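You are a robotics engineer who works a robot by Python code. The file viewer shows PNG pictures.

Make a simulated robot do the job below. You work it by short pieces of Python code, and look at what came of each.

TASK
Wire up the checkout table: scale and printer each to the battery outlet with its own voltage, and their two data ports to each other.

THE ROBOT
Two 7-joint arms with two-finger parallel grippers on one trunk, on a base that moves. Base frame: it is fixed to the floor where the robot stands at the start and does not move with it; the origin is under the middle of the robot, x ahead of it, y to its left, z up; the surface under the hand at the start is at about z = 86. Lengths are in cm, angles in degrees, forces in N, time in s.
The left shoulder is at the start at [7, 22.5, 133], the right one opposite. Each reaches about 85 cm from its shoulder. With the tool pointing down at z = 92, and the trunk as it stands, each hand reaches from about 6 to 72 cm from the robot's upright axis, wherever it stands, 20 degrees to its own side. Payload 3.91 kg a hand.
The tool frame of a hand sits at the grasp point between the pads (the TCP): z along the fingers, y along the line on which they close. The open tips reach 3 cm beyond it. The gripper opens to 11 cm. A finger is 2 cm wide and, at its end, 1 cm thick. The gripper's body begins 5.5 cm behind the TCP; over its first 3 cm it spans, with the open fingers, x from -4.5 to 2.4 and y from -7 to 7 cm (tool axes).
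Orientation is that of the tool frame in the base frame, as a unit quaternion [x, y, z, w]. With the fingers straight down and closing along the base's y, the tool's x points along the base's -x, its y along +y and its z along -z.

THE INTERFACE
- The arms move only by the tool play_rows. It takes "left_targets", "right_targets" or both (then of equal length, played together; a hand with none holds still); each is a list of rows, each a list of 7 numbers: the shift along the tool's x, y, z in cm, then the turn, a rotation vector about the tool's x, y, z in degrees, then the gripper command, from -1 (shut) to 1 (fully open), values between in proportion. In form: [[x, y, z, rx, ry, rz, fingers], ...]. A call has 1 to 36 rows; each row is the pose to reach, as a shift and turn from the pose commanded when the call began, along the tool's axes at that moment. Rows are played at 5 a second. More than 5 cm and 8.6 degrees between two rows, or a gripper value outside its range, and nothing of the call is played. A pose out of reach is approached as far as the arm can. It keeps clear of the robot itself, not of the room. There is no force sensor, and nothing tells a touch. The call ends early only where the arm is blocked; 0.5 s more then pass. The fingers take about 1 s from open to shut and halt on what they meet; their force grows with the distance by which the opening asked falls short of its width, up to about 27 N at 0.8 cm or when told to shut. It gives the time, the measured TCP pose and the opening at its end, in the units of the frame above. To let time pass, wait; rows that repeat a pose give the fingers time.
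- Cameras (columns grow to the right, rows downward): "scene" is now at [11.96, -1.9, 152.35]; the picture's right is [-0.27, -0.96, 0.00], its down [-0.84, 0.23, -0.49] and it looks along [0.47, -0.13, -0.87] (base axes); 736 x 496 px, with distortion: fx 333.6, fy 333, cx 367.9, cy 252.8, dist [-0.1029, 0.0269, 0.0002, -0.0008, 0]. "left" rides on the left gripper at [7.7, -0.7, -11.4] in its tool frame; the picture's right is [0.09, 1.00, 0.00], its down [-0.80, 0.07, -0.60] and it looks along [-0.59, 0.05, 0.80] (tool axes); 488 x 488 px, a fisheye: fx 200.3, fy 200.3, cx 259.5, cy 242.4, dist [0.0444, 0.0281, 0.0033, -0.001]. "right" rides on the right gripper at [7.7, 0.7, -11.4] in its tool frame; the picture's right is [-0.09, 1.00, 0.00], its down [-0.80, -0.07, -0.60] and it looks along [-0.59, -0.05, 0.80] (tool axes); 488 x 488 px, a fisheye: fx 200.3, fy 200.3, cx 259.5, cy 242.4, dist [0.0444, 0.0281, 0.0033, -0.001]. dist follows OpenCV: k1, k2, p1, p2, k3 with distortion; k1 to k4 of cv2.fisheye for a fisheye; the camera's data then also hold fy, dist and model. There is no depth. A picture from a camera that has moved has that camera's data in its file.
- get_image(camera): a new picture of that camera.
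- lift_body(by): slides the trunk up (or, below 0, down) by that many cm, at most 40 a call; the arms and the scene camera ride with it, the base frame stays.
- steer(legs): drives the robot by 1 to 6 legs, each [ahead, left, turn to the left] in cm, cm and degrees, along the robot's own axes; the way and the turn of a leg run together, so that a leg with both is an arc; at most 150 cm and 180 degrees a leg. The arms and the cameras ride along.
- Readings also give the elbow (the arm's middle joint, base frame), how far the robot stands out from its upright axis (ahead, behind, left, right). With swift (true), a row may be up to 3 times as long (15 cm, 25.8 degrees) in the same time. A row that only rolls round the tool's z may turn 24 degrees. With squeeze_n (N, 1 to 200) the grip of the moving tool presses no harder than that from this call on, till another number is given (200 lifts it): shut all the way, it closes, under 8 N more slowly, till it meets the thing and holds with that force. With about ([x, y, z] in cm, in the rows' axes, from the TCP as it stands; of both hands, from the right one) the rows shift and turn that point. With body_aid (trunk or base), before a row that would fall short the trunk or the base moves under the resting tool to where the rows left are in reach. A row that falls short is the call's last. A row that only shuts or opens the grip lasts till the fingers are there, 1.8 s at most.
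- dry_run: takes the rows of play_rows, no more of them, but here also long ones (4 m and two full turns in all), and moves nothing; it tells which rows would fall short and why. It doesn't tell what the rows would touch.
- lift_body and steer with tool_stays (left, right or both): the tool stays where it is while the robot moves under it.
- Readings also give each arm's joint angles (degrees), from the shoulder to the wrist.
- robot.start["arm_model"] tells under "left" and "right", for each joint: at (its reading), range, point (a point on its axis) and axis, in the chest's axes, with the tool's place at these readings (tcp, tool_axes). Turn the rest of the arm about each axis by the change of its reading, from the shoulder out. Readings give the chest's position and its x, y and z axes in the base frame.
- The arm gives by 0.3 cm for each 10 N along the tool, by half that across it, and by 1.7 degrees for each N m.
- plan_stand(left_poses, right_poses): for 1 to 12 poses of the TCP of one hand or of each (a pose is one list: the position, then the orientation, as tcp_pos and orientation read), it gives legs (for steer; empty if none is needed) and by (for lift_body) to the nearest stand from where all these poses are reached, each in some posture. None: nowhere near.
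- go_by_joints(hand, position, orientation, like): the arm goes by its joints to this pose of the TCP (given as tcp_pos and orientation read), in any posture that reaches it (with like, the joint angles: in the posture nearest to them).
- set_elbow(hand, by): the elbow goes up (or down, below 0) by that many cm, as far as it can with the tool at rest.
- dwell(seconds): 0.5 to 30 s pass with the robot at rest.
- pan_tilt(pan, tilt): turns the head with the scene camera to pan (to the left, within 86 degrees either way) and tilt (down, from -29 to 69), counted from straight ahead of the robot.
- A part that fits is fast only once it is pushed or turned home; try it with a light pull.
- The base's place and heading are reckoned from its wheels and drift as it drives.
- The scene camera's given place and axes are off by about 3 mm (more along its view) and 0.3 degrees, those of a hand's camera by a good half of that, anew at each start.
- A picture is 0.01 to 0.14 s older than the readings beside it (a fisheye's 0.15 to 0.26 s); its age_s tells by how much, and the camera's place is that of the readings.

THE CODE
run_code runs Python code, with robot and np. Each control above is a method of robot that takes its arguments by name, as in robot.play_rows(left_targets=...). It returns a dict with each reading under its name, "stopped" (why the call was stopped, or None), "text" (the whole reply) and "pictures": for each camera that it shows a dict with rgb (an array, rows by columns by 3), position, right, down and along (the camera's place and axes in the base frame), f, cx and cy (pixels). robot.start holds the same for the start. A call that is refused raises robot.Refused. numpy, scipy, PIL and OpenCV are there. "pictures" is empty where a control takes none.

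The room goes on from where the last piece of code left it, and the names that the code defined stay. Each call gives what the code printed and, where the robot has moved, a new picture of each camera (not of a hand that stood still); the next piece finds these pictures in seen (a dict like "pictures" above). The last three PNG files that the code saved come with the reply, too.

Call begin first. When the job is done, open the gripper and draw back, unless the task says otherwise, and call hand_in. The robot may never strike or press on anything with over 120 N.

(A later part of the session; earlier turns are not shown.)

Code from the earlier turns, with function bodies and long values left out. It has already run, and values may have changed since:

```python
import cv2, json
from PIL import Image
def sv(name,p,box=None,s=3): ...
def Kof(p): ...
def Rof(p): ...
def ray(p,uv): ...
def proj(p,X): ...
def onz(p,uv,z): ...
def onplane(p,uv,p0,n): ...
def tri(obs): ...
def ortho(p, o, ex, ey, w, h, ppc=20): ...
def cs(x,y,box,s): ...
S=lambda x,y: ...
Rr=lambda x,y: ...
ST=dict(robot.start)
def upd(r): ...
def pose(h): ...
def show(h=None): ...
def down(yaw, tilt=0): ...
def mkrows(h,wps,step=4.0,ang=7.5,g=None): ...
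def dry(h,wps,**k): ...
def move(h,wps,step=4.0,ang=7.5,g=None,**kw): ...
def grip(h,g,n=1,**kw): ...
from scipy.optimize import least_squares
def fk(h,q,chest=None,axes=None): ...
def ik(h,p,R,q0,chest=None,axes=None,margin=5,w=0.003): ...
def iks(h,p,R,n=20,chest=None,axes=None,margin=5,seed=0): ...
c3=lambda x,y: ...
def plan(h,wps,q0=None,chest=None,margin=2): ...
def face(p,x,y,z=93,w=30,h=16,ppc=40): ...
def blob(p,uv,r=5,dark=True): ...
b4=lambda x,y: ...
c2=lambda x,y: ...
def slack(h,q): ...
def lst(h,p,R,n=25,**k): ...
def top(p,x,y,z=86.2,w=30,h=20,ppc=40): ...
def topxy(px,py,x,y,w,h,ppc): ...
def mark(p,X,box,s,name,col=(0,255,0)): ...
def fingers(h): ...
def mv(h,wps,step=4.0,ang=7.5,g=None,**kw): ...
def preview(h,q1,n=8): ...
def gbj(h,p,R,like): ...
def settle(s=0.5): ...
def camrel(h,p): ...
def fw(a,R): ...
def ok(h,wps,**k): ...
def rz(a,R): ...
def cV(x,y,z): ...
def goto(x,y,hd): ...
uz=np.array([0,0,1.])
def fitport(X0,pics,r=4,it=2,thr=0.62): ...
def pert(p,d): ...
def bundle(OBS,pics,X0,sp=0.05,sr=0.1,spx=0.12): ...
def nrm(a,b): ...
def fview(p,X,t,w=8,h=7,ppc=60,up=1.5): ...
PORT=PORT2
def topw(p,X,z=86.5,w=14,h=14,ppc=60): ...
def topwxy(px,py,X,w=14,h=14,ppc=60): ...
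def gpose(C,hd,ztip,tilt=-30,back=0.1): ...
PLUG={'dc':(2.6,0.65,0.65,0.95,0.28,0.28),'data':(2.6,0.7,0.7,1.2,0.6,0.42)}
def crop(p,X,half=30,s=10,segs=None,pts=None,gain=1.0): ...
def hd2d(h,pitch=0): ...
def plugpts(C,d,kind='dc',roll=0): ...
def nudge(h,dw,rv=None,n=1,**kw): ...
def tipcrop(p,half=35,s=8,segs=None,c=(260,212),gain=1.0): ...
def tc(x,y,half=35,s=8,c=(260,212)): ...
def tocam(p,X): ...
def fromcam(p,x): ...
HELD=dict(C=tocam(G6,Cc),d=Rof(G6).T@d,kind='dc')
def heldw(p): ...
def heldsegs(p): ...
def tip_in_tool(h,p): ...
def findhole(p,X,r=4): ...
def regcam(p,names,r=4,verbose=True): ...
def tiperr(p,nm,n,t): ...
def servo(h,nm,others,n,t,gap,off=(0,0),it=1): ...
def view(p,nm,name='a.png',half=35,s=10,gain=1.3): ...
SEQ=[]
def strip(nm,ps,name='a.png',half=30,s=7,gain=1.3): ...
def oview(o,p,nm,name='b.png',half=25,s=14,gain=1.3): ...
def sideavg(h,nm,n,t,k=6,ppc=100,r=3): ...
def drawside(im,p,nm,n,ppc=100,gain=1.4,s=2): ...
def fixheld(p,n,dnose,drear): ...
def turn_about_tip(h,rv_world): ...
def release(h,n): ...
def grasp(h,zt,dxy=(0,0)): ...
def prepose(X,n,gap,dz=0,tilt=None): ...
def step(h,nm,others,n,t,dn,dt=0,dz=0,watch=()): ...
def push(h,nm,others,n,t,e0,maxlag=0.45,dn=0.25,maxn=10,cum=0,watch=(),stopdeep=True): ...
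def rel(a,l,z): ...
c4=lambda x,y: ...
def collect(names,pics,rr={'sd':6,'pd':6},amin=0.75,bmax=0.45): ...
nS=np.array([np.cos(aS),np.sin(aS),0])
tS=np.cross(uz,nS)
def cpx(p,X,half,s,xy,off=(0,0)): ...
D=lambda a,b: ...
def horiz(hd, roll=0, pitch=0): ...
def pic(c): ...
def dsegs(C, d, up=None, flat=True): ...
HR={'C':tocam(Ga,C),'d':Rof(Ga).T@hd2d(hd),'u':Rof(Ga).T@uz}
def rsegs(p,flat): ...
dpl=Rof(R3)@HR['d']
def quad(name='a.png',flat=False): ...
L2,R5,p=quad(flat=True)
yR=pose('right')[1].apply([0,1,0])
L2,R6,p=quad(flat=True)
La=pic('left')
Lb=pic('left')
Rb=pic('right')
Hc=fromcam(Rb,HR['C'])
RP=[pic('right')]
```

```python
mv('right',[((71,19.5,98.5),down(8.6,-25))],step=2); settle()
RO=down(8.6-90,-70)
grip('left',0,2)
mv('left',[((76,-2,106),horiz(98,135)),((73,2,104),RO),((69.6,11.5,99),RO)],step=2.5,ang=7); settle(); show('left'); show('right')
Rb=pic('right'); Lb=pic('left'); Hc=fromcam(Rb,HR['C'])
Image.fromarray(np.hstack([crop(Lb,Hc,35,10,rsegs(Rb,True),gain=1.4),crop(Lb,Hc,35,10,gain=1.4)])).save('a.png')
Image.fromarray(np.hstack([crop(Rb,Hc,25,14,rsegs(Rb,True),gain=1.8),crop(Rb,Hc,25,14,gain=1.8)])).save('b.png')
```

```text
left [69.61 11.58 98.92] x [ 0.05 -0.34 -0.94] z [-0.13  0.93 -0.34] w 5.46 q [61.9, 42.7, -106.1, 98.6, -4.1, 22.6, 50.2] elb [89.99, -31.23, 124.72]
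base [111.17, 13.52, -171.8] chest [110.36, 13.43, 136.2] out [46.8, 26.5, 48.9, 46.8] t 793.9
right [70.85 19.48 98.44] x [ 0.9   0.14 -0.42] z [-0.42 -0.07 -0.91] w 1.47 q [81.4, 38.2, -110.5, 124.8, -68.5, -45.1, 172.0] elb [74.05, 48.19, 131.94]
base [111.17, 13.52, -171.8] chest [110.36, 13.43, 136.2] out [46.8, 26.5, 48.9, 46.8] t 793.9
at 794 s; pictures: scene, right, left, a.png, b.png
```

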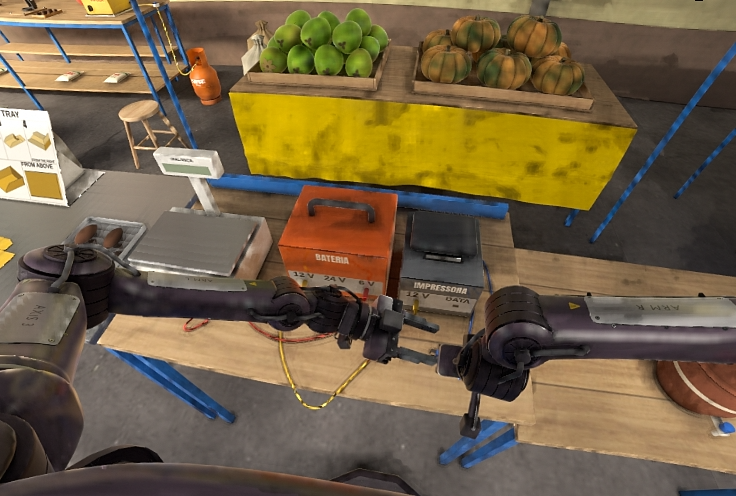

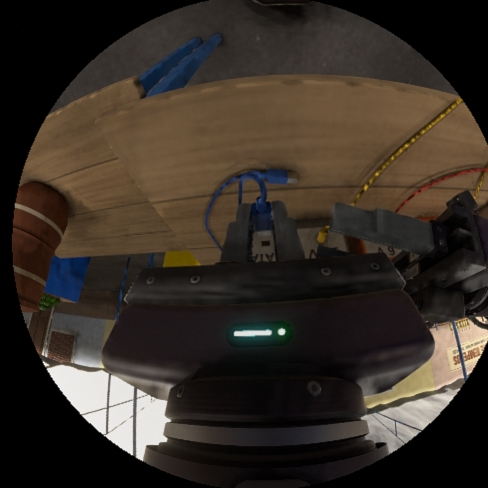

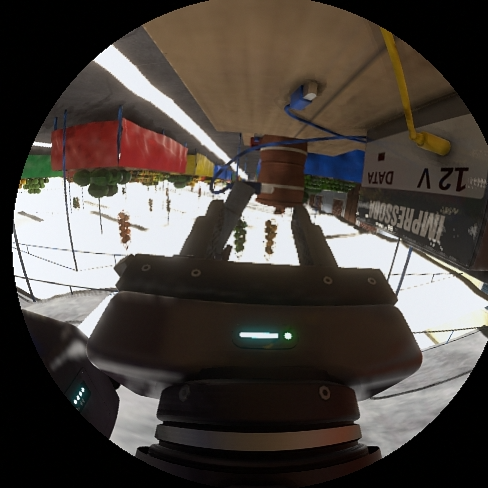

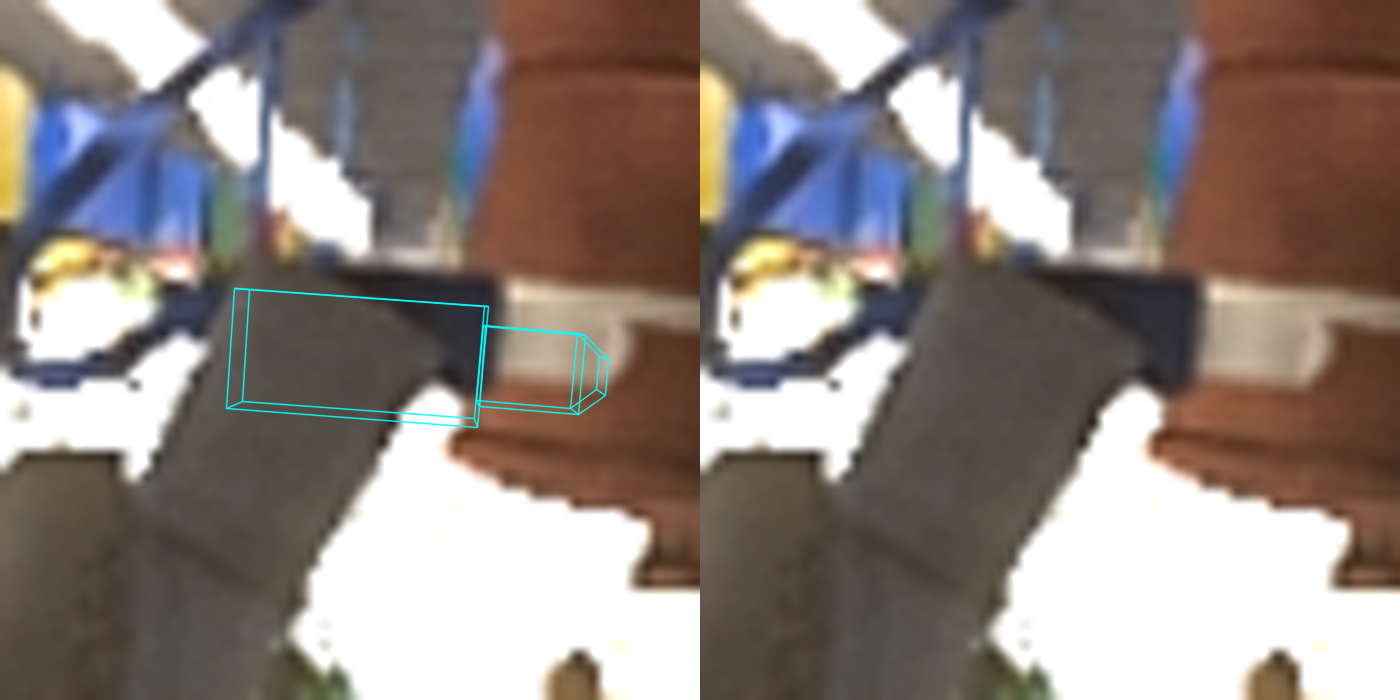

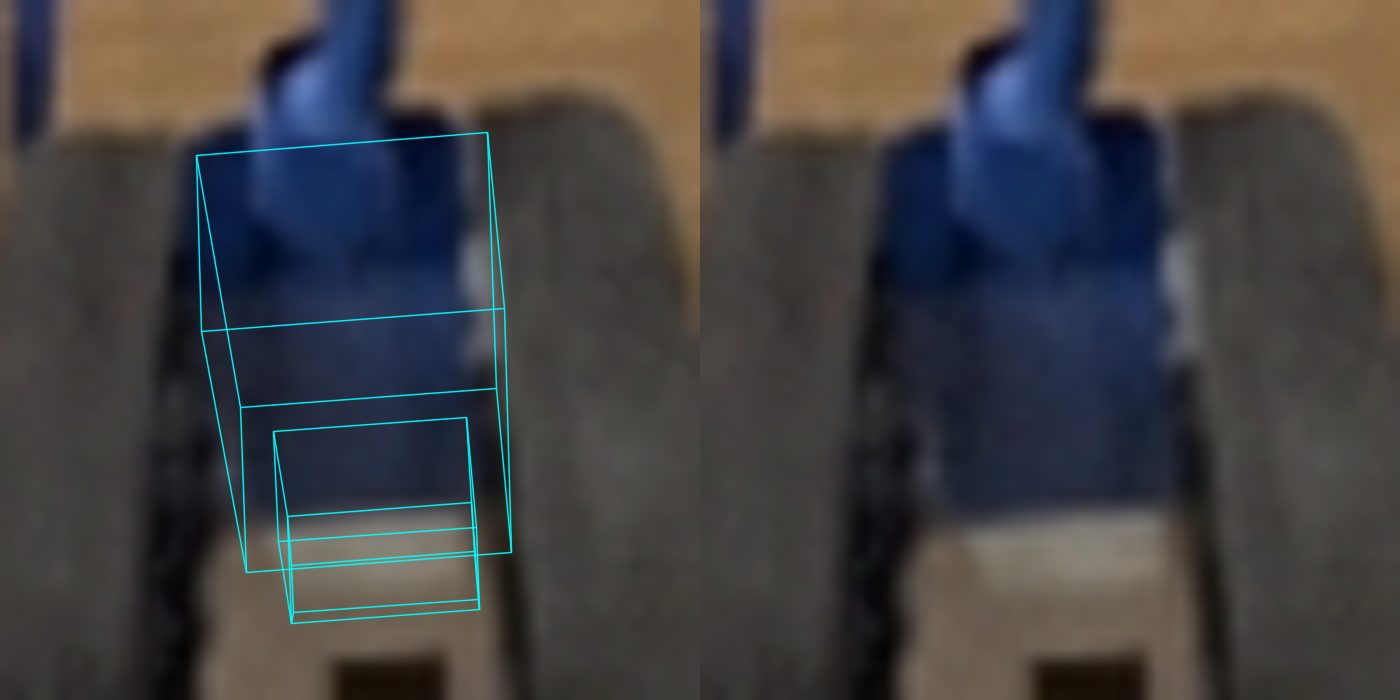

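```python
PLUG['data']=(2.5,0.775,0.625,1.25,0.6,0.4)
t,R=pose('right')
# nominal tool pose from the camera pose (less noisy than the TCP reading)
Rc=np.array([[-0.09,1.0,0.0],[-0.80,-0.07,-0.60],[-0.59,-0.05,0.80]])
sgn=np.sign(R.apply([0,1,0])@(Lb['position']-t))
fp=[t+R.apply([x,sgn*y,3]) for x in(-1,1) for y in (0.75,1.5)]
print([np.round((proj(Lb,X)-np.round(proj(Lb,Hc))+35+.5)*10) for X in fp])
def ddraw(p,segs,X,half=25,s=14,gain=1.8,pts=None): return np.hstack([crop(p,X,half,s,segs,pts,gain=gain),crop(p,X,half,s,gain=gain)])
Hc2=Hc-0.29*uz+0.1*np.array(Rb['right'])*-1
HR['C']=tocam(Rb,Hc2)
Image.fromarray(np.vstack([ddraw(Lb,rsegs(Rb,True),Hc,35,10,1.4,fp),ddraw(Rb,rsegs(Rb,True),Hc)])).save('a.png')
print(R.inv().apply(Hc2-t),R.inv().apply(Rof(Rb)@HR['d']),R.inv().apply(Rof(Rb)@HR['u']))
```

```text
[array([463., 354.]), array([464., 356.]), array([288., 255.]), array([282., 254.])]
[0.03 0.01 2.71] [-0.9  -0.    0.43] [-0.43  0.   -0.9 ]
at 794 s; pictures: a.png
```

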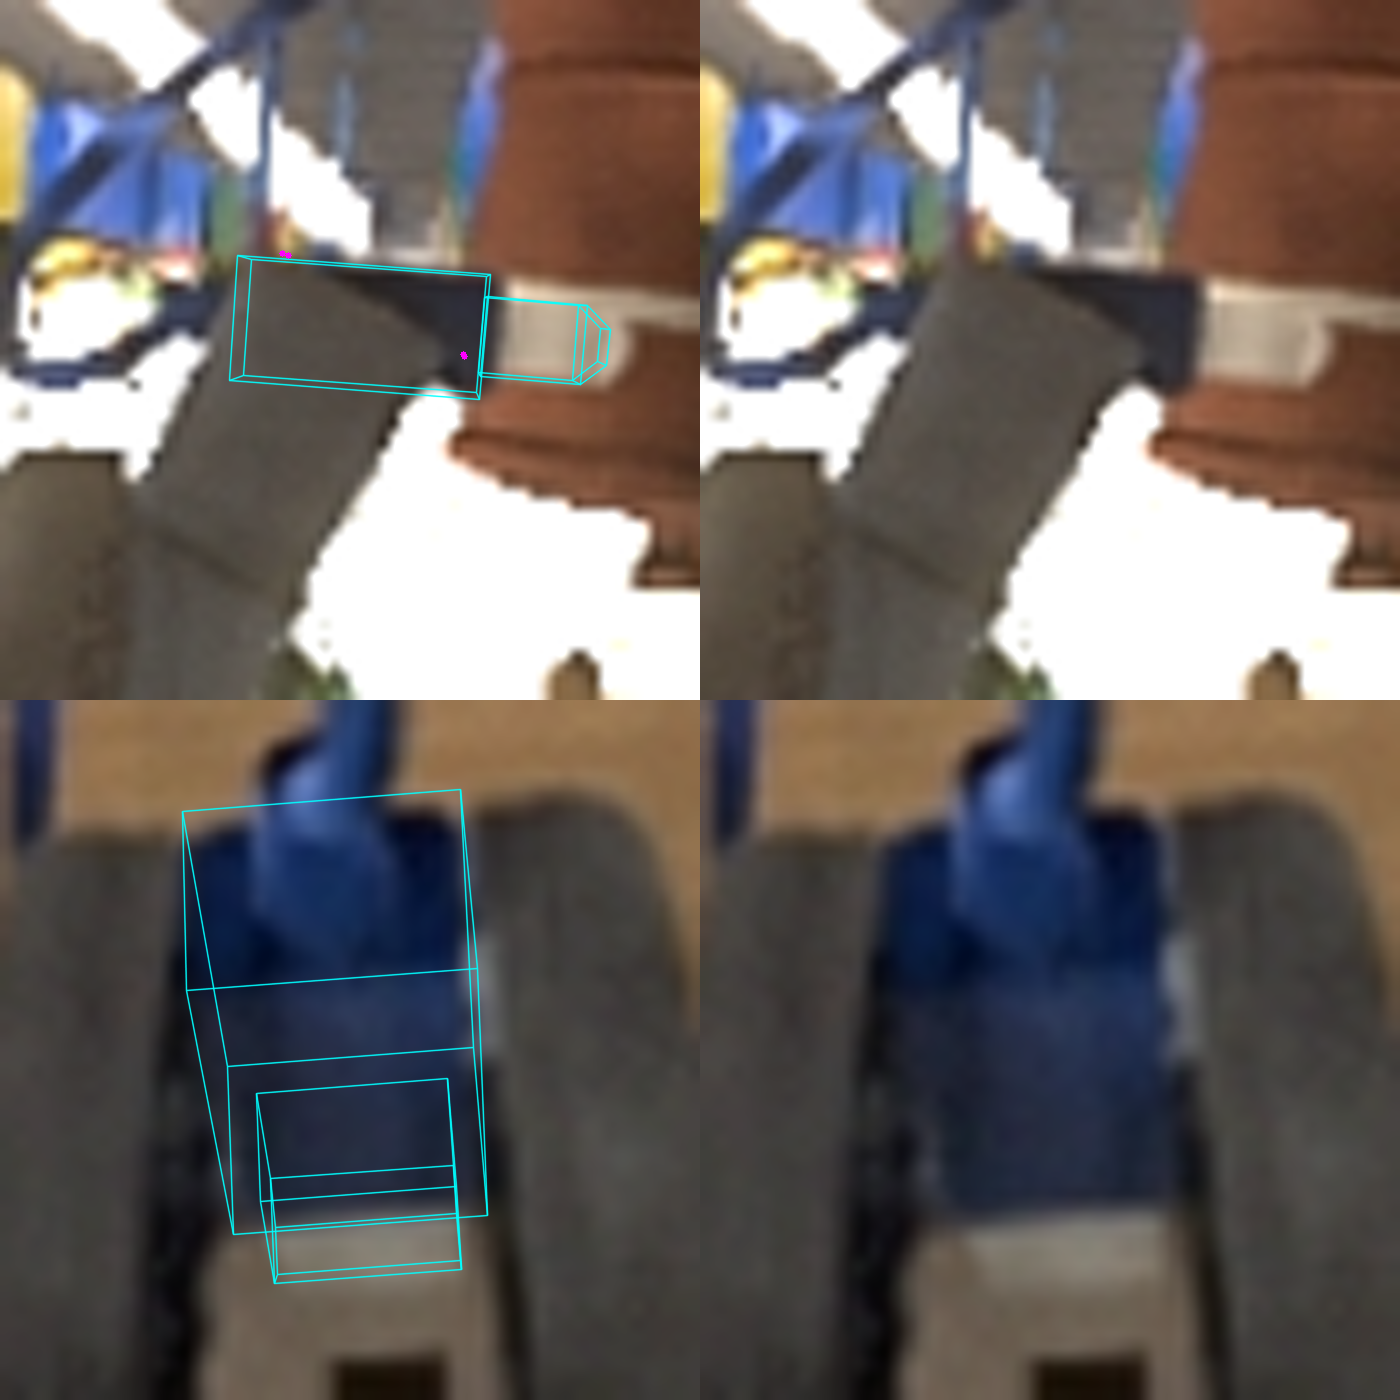

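```python
PLUG['data']=(2.4,0.775,0.6,1.3,0.6,0.4)
print(np.linalg.norm(HR['C']))
HR['C']=HR['C']/np.linalg.norm(HR['C'])*16.38
HELD.update({'C':HR['C'].copy(),'d':HR['d'].copy(),'kind':'data'})
def heldsegs(p):
    C_,d_=heldw(p)
    return dsegs(C_,d_,Rof(p)@HR['u'],True) if HELD['kind']=='data' else plugpts(C_,d_,'dc')
def rectfit(p,X,t,ppc=100):
    # port rectangle in an ortho view of the face: centre offset (side, up), size
    im=ortho(p,X,t,-uz,2.6,2.0,ppc).astype(float).mean(2); H_,W_=im.shape
    def edges(pr):
        n=len(pr); c=n//2; lo=pr[c-20:c+20].mean(); out=[]
        for s in(-1,1):
            seg=pr[c::s] if s>0 else pr[c::-1]
            g=np.gradient(seg); k0=int(np.argmax(g[25:]))+25; hi=seg[min(k0+14,len(seg)-1)]; lo=seg[max(k0-14,0)]; mid=(hi+lo)/2
            k=max(k0-14,0)
            while k<len(seg)-1 and seg[k]<mid: k+=1
            kk=k-1+(mid-seg[k-1])/(seg[k]-seg[k-1]+1e-9); out.append((c+s*kk-(n-1)/2)/ppc)
        return out
    a=edges(im[H_//2-22:H_//2+22].mean(0)); b=edges(im[:,W_//2-40:W_//2+40].mean(1))
    return np.array([np.mean(a),-np.mean(b)]),np.array([a[1]-a[0],b[1]-b[0]])
mv('left',[((74,-2,105),None)],step=3)
TT,TD=tip_in_tool('right',pic('right')); print(TT,TD)
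RP2=[]
for gap,dz,dt in [(4,0.8,-6.5),(3.5,0.5,6),(4,0,0),(2.5,0,0)]:
    P_,R_=prepose(PORT['pd']+tS*dt,nS,gap,dz,tilt=-24.5)
    mv('right',[(P_,R_)],step=2,ang=5); settle(); RP2.append(pic('right')); print(rectfit(RP2[-1],PORT['pd'],tS))
Image.fromarray(np.hstack([np.clip(fview(k,PORT['pd'],tS,3,3,120,0)*2.,0,255).astype(np.uint8) for k in RP2])).save('b.png'); view(RP2[-1],'pd',gain=1.8); show('right')
```

```text
16.313485993459032
[-2.4  -0.1   3.94] [-0.9  -0.    0.43]
(array([-0.2 , -0.03]), array([1.33, 0.92]))
(array([-0.07, -0.17]), array([1.33, 0.95]))
(array([-0.15, -0.09]), array([1.29, 0.94]))
(array([-0.14, -0.2 ]), array([1.28, 0.87]))
right [61.06 18.29 93.12] x [ 0.9   0.14 -0.42] z [-0.41 -0.07 -0.91] w 1.47 q [78.4, 34.6, -112.4, 101.8, -50.4, -37.1, 149.1] elb [73.54, 46.81, 130.22]
base [111.17, 13.52, -171.8] chest [110.42, 13.52, 136.36] out [50.8, 26.5, 57.4, 45.4] t 804.1
at 804 s; pictures: scene, right, left, b.png, a.png
```

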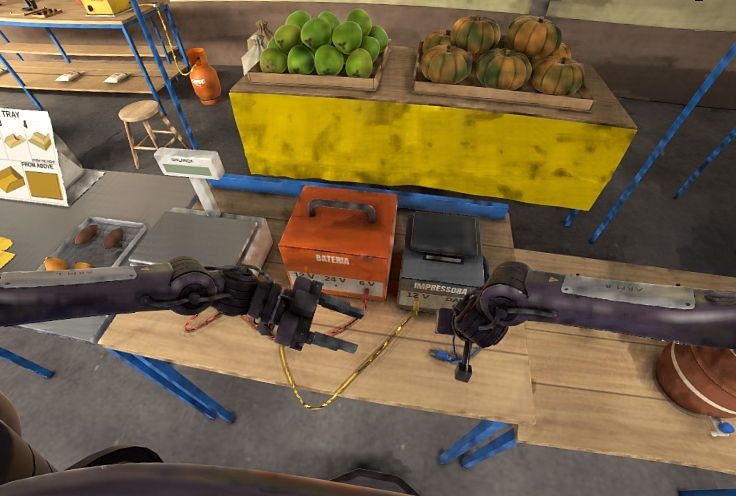

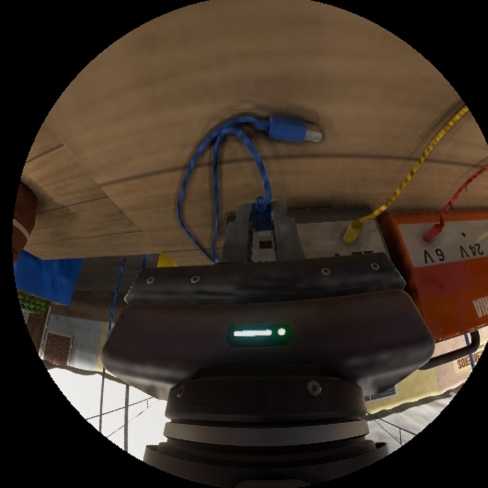

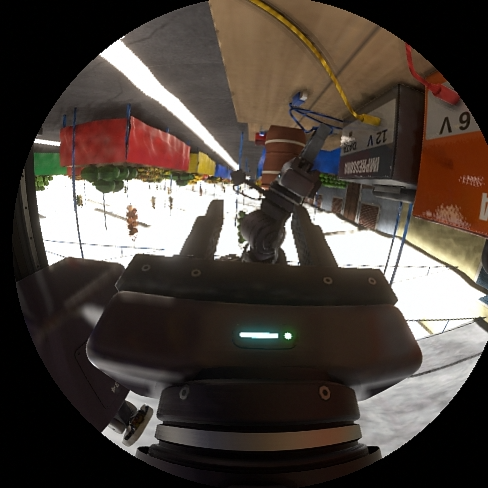

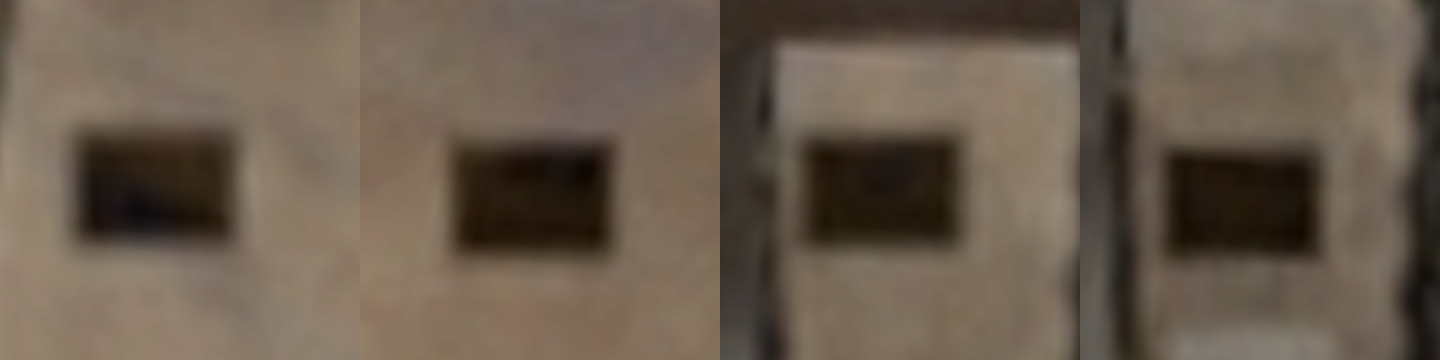

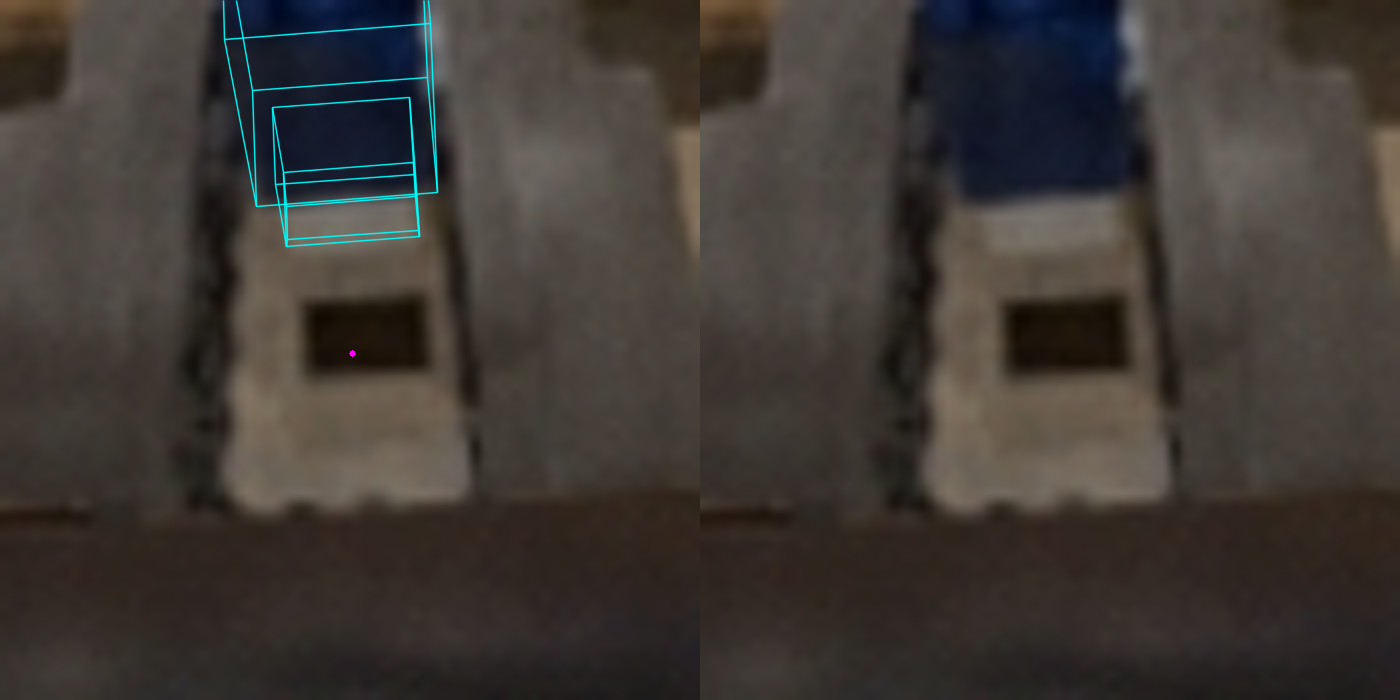

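```python
_findhole0=findhole
def findhole(p,X,r=4):
    for k in('pd','sd'):
        if np.allclose(X,PORT[k]) and r>=8 and RECT.get(k):
            o,s=rectfit(p,X,tS); good=abs(s[0]-1.31)<0.14 and abs(s[1]-0.92)<0.14
            return proj(p,X+tS*o[0]+uz*o[1]),((0.9,0.1) if good else (0.1,0.9))
    return _findhole0(p,X,r)
RECT={'pd':True}
PORT_L={k:v.copy() for k,v in PORT.items()}
PP=RP[1:]+RP2
OBS=collect(['pd','b24'],PP,rr={'pd':8,'b24':3})
Xs,Qs=bundle(OBS,PP,PORT); print(Xs); PORT.update(Xs)
q,e=servo('right','pd',['b24'],nS,tS,1.2)
PoL=PORT['pd']+9.5*nS-12*tS+4.5*uz; RoL=down(8.6-72,-52)
print(PoL); mv('left',[((72,0,103),RoL),(PoL,RoL)],step=2.5); settle(); show('left')
q=regcam(pic('right'),['pd','b24']); tiperr(q,'pd',nS,tS); view(q,'pd',gain=1.8)
o=pic('left'); oview(o,q,'pd',half=25,s=14,gain=1.6)
```

```text
pd 6
b24 7
rms px 0.023476964590161107
[[-0.01 -0.    0.02 -0.04  0.03 -0.01]
 [-0.04 -0.05  0.03 -0.03  0.08 -0.02]
 [ 0.02 -0.   -0.04  0.04 -0.07  0.02]
 [ 0.03  0.   -0.04 -0.02 -0.08 -0.01]
 [ 0.    0.02  0.02 -0.04  0.02  0.01]
 [-0.01  0.   -0.03  0.03 -0.04 -0.05]
 [ 0.01  0.03  0.05  0.02  0.06  0.05]]
{'pd': array([54.63, 17.32, 90.14]), 'b24': array([ 57.77, -10.96,  90.17])}
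   pd [ 0.15 -0.59] 0.9 0.1 True
   b24 [-0.24 -0.22] 0.95 0.22 True
gap 2.73  side -0.01  up 0.24 | yaw -0.1 pitch -0.5
   pd [2.01 0.34] 0.1 0.9 False
   b24 [-0.22  0.37] 0.96 0.24 True
gap 1.19  side 0.02  up -0.06 | yaw -0.2 pitch -0.4
[65.82  6.88 94.64]
left [65.8   6.87 94.65] x [ 0.28 -0.55 -0.79] z [-0.35  0.7  -0.61] w 5.46 q [64.1, 43.6, -106.9, 100.3, -9.7, -1.1, 59.3] elb [89.93, -31.81, 125.56]
base [111.17, 13.52, -171.8] chest [110.28, 13.57, 136.27] out [52.3, 26.5, 49.3, 45.0] t 808.8
   pd [1.91 0.69] 0.1 0.9 False
   b24 [-1.08  3.33] 0.72 0.42 False
gap 1.13  side 0.07  up -0.01 | yaw -0.2 pitch -0.4
at 809 s; pictures: scene, right, left, a.png, b.png
```

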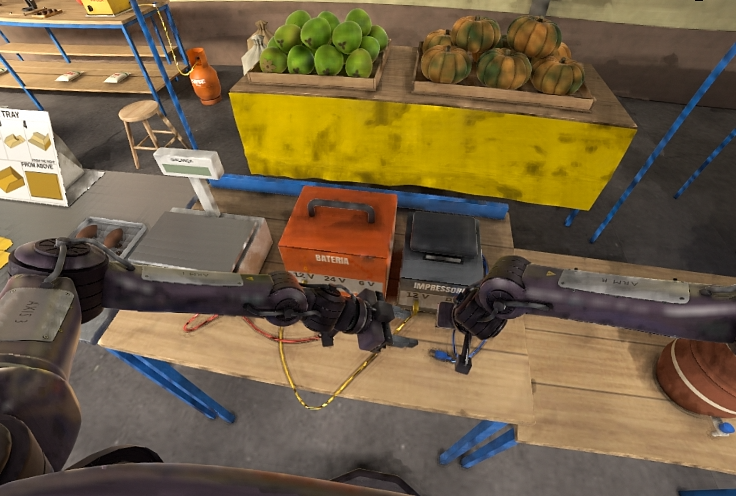

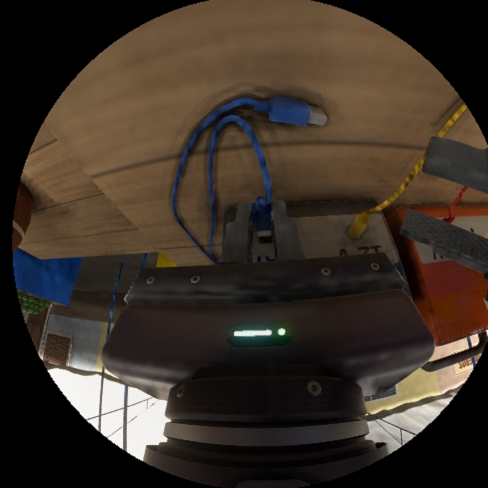

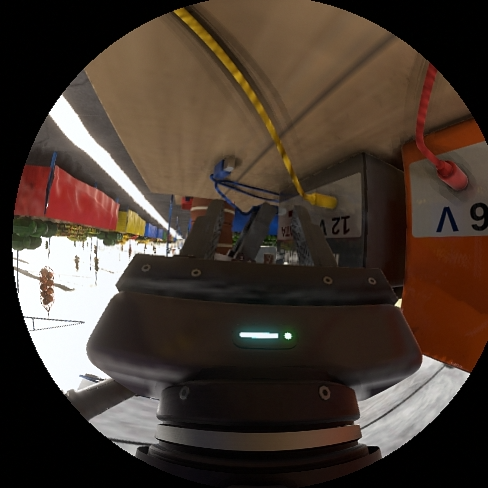

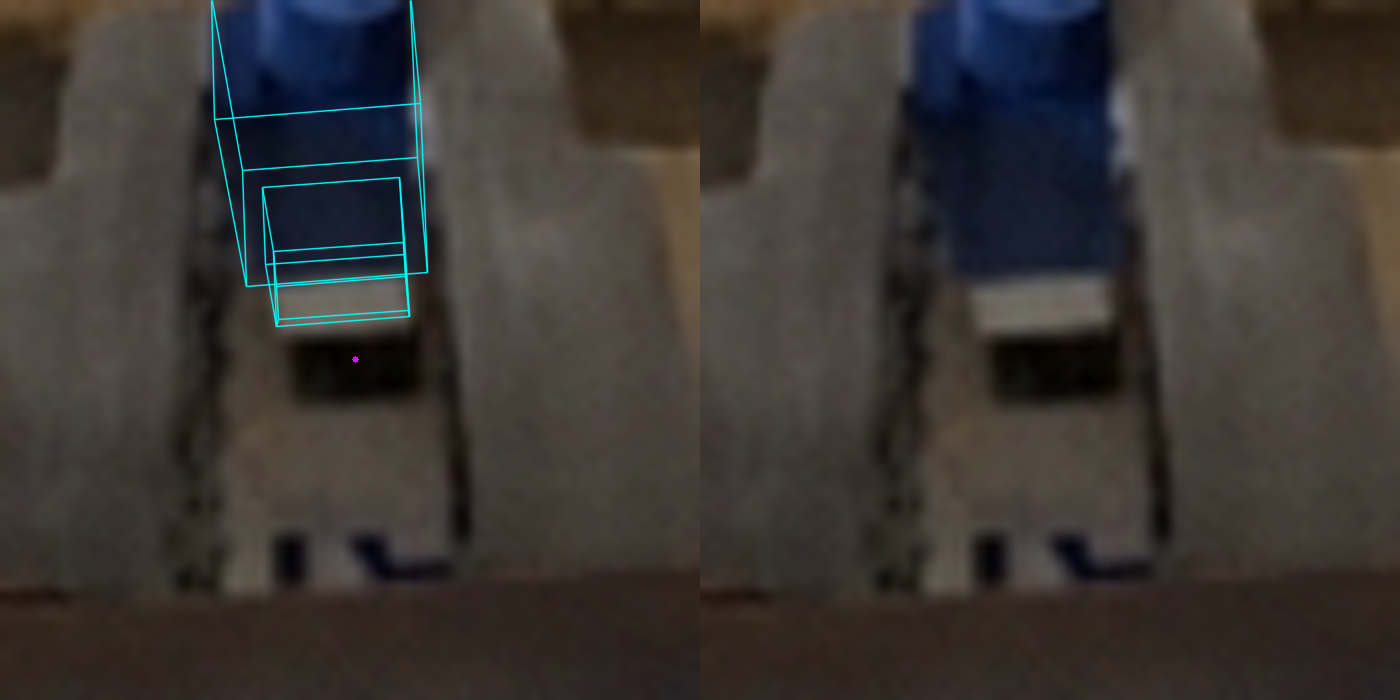

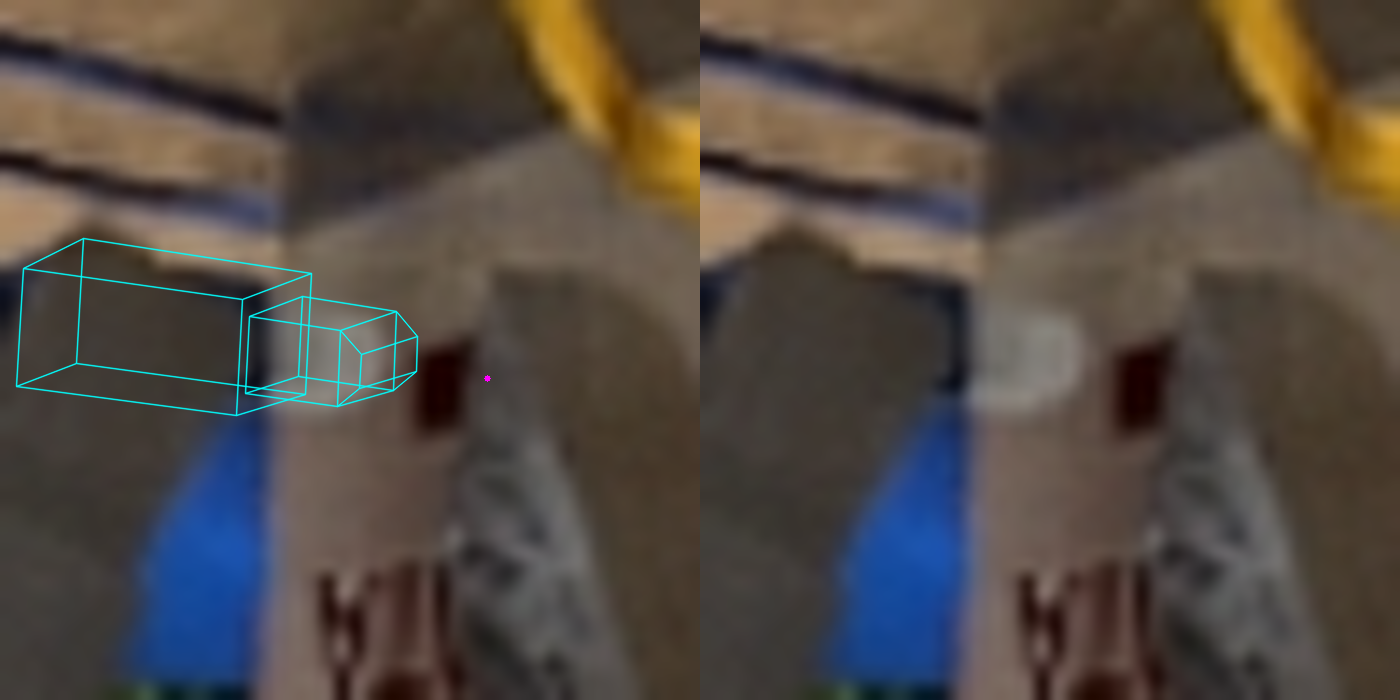

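```python
def tipview(p,ppc=150):
    C_,d_=heldw(p); u=Rof(p)@HR['u']; s=np.cross(u,d_); L,a,b,tl,ta,tb=PLUG['data']
    return ortho(p,C_+d_*(L/2+0.7)+u*tb,-s,-d_,2.6,2.6,ppc).astype(float)
tv=np.mean([tipview(k) for k in [q]+RP2[2:]],0)
def holeside(p,nm,z0=0.18,z1=0.36,ppc=100):
    im=ortho(p,PORT[nm]+uz*(z0+z1)/2,tS,-uz,2.2,z1-z0,ppc).astype(float).mean(2).mean(0); n=len(im); c=n//2; g=np.gradient(im); out=[]
    for s in(-1,1):
        idx=np.arange(c+s*35,c+s*95,s); w=np.clip(g[idx]*s,0,None); w=np.clip(w-0.4*w.max(),0,None); out.append(((idx*w).sum()/w.sum()-(n-1)/2)/ppc)
    return np.mean(out),out[1]-out[0]
def holetop(p,nm,ppc=100):
    im=ortho(p,PORT[nm]+uz*0.46,tS,-uz,0.8,0.8,ppc).astype(float).mean(2).mean(1); g=-np.gradient(im); w=np.clip(g-0.5*g.max(),0,None); idx=np.arange(len(im))
    return -((idx*w).sum()/w.sum()-(len(im)-1)/2)/ppc
def dreg(p,nm):
    # shift the camera so that the port's visible top and side edges fall where they belong
    ds,w=holeside(p,nm); dz=holetop(p,nm); p=dict(p); r=PORT[nm]-p['position']; r/=np.linalg.norm(r)
    v=tS*ds+uz*dz; v=v-r*(v@r); p['position']=p['position']-v; print('   port off side %.2f up %.2f width %.2f'%(ds,dz,w)); return p
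q=dreg(pic('right'),'pd'); e=tiperr(q,'pd',nS,tS)
nudge('right',nS*(0.65-e[0])+tS*(-e[1])+uz*(-e[2]),n=2)
q=dreg(pic('right'),'pd'); e=tiperr(q,'pd',nS,tS); view(q,'pd',half=25,s=14,gain=2)
im=np.clip(tv*2,0,255).astype(np.uint8).copy(); 
for x in(-0.6,0,0.6): cv2.line(im,(int(195+x*150),0),(int(195+x*150),30),(0,255,255),1); cv2.line(im,(int(195+x*150),100),(int(195+x*150),130),(0,255,255),1)
Image.fromarray(im).resize((780,780),Image.BICUBIC).save('b.png')
```

```text
port off side -0.05 up 0.02 width 1.38
gap 1.13  side 0.12  up -0.02 | yaw -0.2 pitch -0.4
   port off side -0.02 up -0.01 width 1.32
gap 0.80  side 0.01  up 0.05 | yaw -0.1 pitch -0.4
at 810 s; pictures: scene, right, a.png, b.png
```

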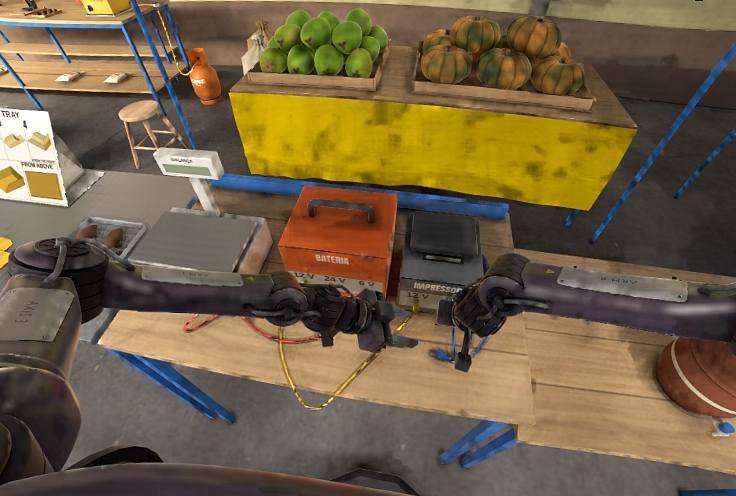

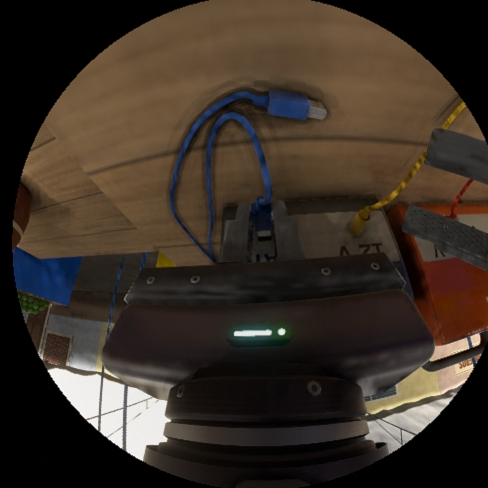

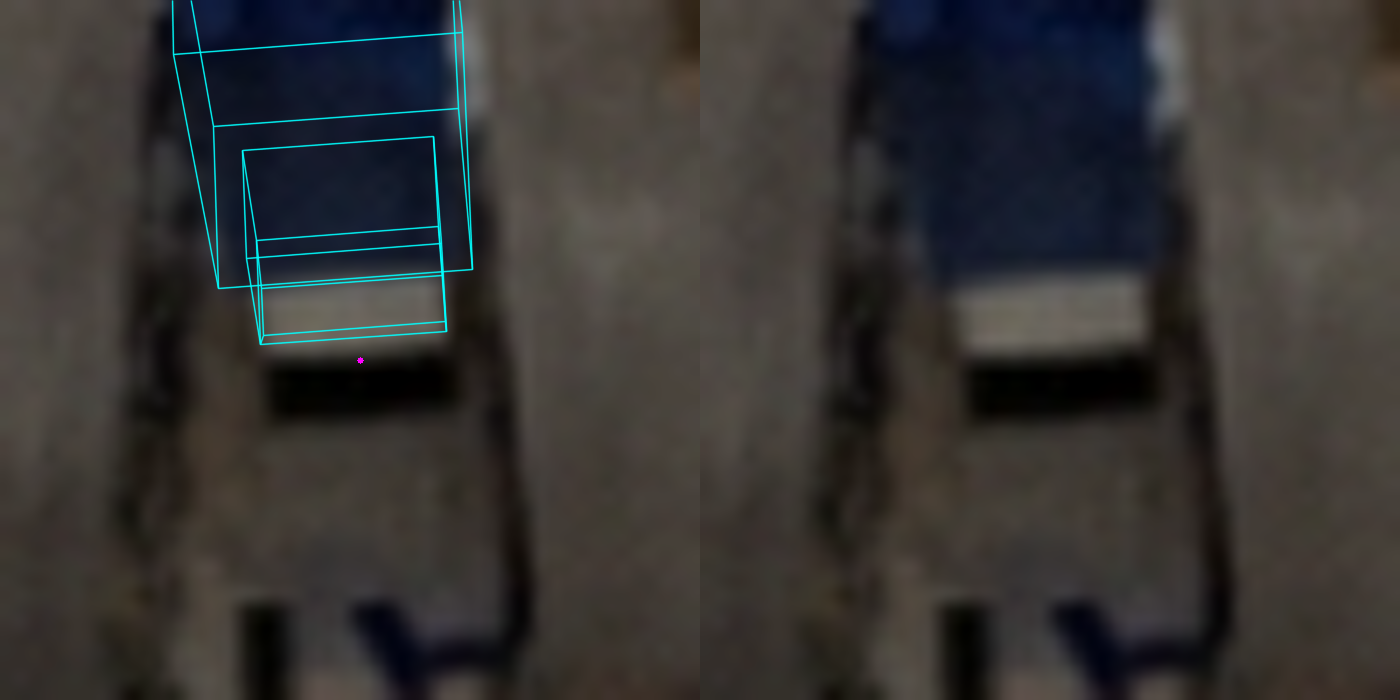

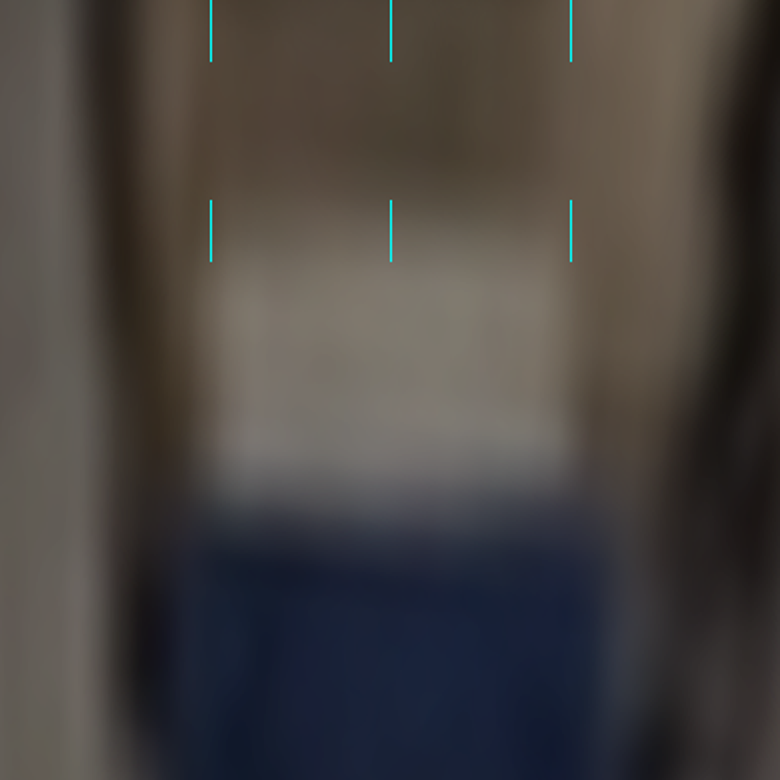

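```python
SEQ.clear(); OS=[]
def dstep(h,nm,dn,dt=0,dz=0,reg=True,obs='left'):
    nudge(h,-nS*dn+tS*dt+uz*dz); p=pic(h)
    if reg: p=dreg(p,nm)
    e=tiperr(p,nm,nS,tS); SEQ.append(p)
    if obs: OS.append(pic(obs))
    print('      tcp',pose(h)[0],ST[h+'_grip_width'],ST['chest position']); return p,e
def dstrip(nm,k=4,gain=2,og=1.6):
    a=np.hstack([crop(p,PORT[nm],22,8,gain=gain) for p in SEQ[-k:]])
    if OS: a=np.vstack([a,np.hstack([crop(o,PORT[nm]+nS,22,8,gain=og) for o in OS[-k:]])])
    Image.fromarray(a).save('a.png')
q,e=dstep('right','pd',0.3,-e[1],-0.03)
q,e=dstep('right','pd',0.2,-e[1] if abs(e[1])>0.02 else 0,0)
dstrip('pd')
```

```text
port off side -0.10 up 0.09 width 1.64
gap 0.51  side 0.16  up -0.01 | yaw -0.1 pitch -0.4
      tcp [58.87 18.   92.89] 1.47 [110.28, 13.56, 136.27]
   port off side -0.00 up -0.00 width 1.49
gap 0.31  side -0.06  up 0.00 | yaw -0.1 pitch -0.4
      tcp [58.83 17.72 92.78] 1.47 [110.29, 13.56, 136.27]
at 812 s; pictures: scene, right, a.png
```

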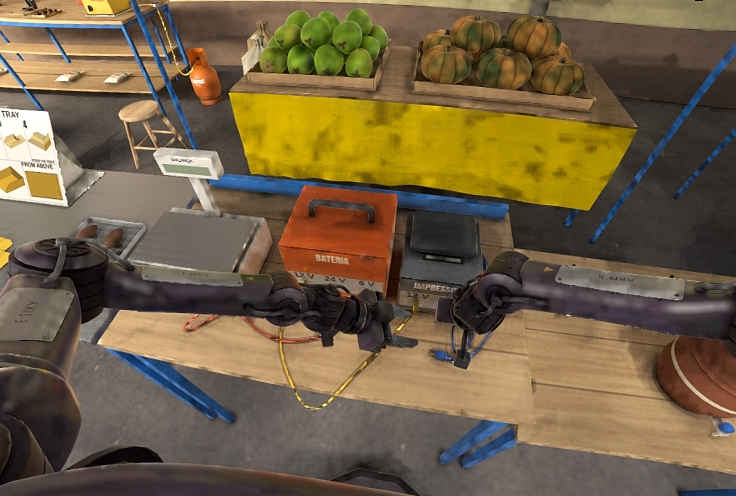

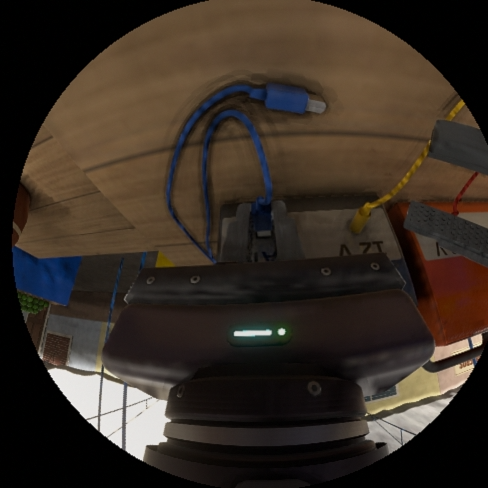

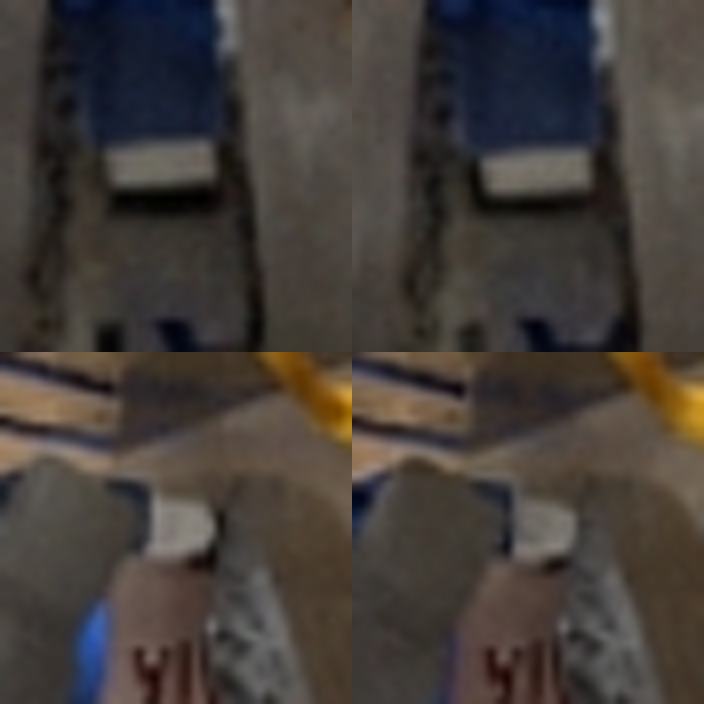

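```python
q,e=dstep('right','pd',-0.15,0.15,0,reg=False)
Image.fromarray(np.hstack([crop(p,PORT['pd'],14,16,gain=2.5) for p in SEQ[-3:]])).save('b.png')
print([ (np.round(holeside(p,'pd',0.3,0.44),2)) for p in SEQ[-3:]])
```

```text
gap 0.42  side 0.01  up 0.05 | yaw -0.2 pitch -0.4
      tcp [58.73 17.86 92.85] 1.47 [110.28, 13.56, 136.27]
[array([-0.01,  1.75]), array([0.05, 1.37]), array([-0.03,  1.46])]
at 813 s; pictures: scene, b.png
```

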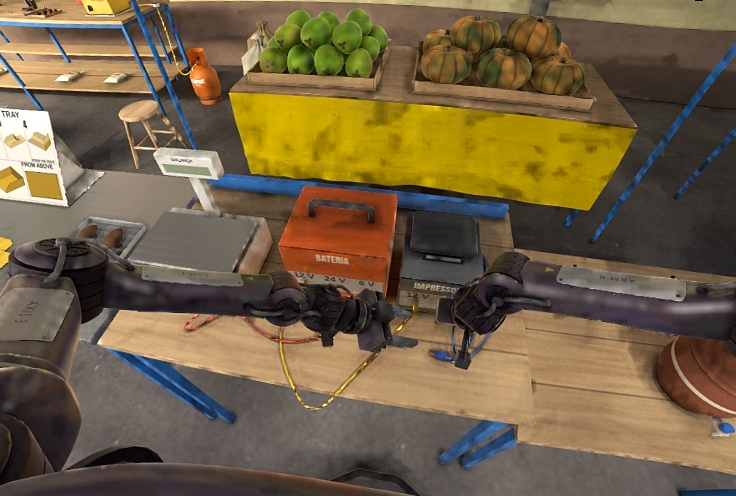

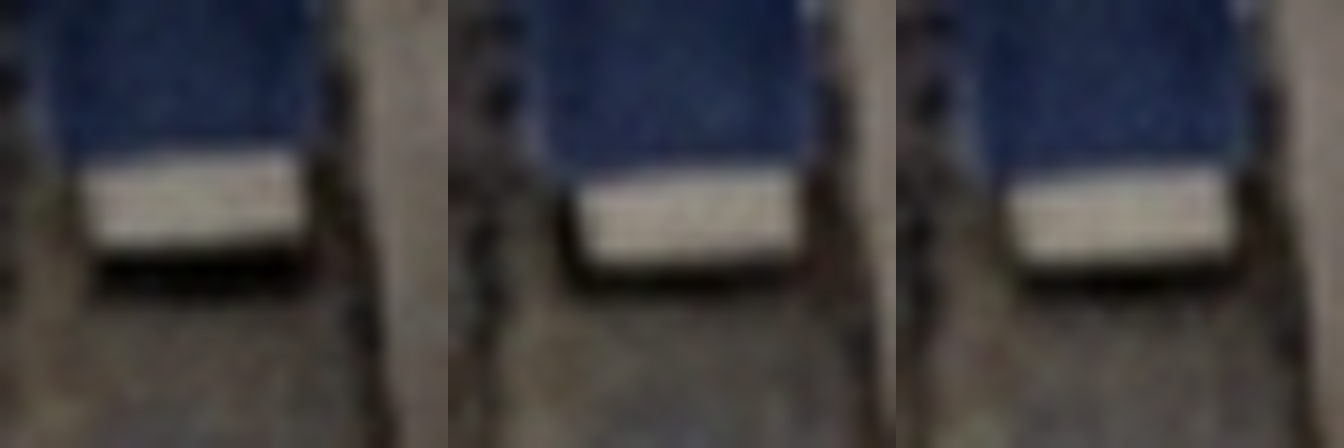

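```python
def track(p0,p,X,w=5,h=3,ppc=40):
    # apparent shift (side, up) of a patch on the face between two pictures
    a=ortho(p0,X,tS,-uz,w,h,ppc).astype(np.float32).mean(2); b=ortho(p,X,tS,-uz,w+1.6,h+1.6,ppc).astype(np.float32).mean(2)
    r=cv2.matchTemplate(b,a,cv2.TM_CCOEFF_NORMED); y,x=np.unravel_index(r.argmax(),r.shape); c=(r.shape[0]-1)/2
    return np.array([(x-c)/ppc,-(y-c)/ppc]),r.max()
def treg(p0,p,X,**k):
    o,sc=track(p0,p,X,**k); Y=X+tS*o[0]+uz*o[1]; uv=np.array(proj(p,Y))
    f=lambda d:np.r_[(proj(pert(p,d),X)-uv)/0.15,d[:3]/0.06,d[3:]/0.1]
    return pert(p,least_squares(f,np.zeros(6)).x)
REF=SEQ[-1]; XL=PORT['pd']-8.7*tS+2.7*uz
def dpush(h,nm,dn,cum,e0,dt=0,dz=0,obs='left',**k):
    nudge(h,-nS*dn+tS*dt+uz*dz); p=treg(REF,pic(h),XL,**k); e=tiperr(p,nm,nS,tS); SEQ.append(p); cum+=dn
    if obs: OS.append(pic(obs))
    lag=cum-(e0[0]-e[0]); print('      cum %.2f lag %.2f'%(cum,lag),pose(h)[0],ST[h+'_grip_width'],ST['chest position']); return cum,lag,e
e0=e; cum=0
for i in range(6):
    cum,lag,e=dpush('right','pd',0.25,cum,e0,w=4,h=2)
    if lag>0.3: break
dstrip('pd',4)
```

```text
Traceback (most recent call last):
  File "code151", line 17, in <module>
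    cum,lag,e=dpush('right','pd',0.25,cum,e0,w=4,h=2)
              ~~~~~^^^^^^^^^^^^^^^^^^^^^^^^^^^^^^^^^^
TypeError: dpush() got multiple values for argument 'h'
at 813 s; pictures: none, as the robot has not moved
```

```python
def dpush(hand,nm,dn,cum,e0,dt=0,dz=0,obs='left'):
    nudge(hand,-nS*dn+tS*dt+uz*dz); p=treg(REF,pic(hand),XL,w=4,h=2); e=tiperr(p,nm,nS,tS); SEQ.append(p); cum+=dn
    if obs: OS.append(pic(obs))
    lag=cum-(e0[0]-e[0]); print('      cum %.2f lag %.2f'%(cum,lag),pose(hand)[0],ST[hand+'_grip_width'],ST['chest position']); return cum,lag,e
Image.fromarray(ortho(REF,XL,tS,-uz,4,2,100)).save('b.png')
e0=e; cum=0
for i in range(6):
    cum,lag,e=dpush('right','pd',0.25,cum,e0)
    if lag>0.3: break
dstrip('pd',4)
```

```text
gap 0.15  side -0.09  up -0.00 | yaw -0.1 pitch -0.4
      cum 0.25 lag -0.02 [58.63 17.85 92.74] 1.47 [110.29, 13.56, 136.27]
gap 0.01  side -0.02  up 0.03 | yaw -0.1 pitch -0.5
      cum 0.50 lag 0.10 [58.43 17.87 92.95] 1.47 [110.55, 13.48, 136.2]
gap -0.12  side -0.04  up 0.04 | yaw -0.1 pitch -0.5
      cum 0.75 lag 0.22 [58.25 17.84 92.94] 1.47 [110.5, 13.6, 136.35]
gap -0.37  side -0.02  up 0.05 | yaw -0.1 pitch -0.5
      cum 1.00 lag 0.21 [57.99 17.73 92.95] 1.47 [110.5, 13.59, 136.35]
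gap -0.45  side 0.00  up 0.06 | yaw -0.2 pitch -0.6
      cum 1.25 lag 0.38 [57.95 17.67 92.98] 1.47 [110.49, 13.45, 136.19]
at 818 s; pictures: scene, right, b.png, a.png
```

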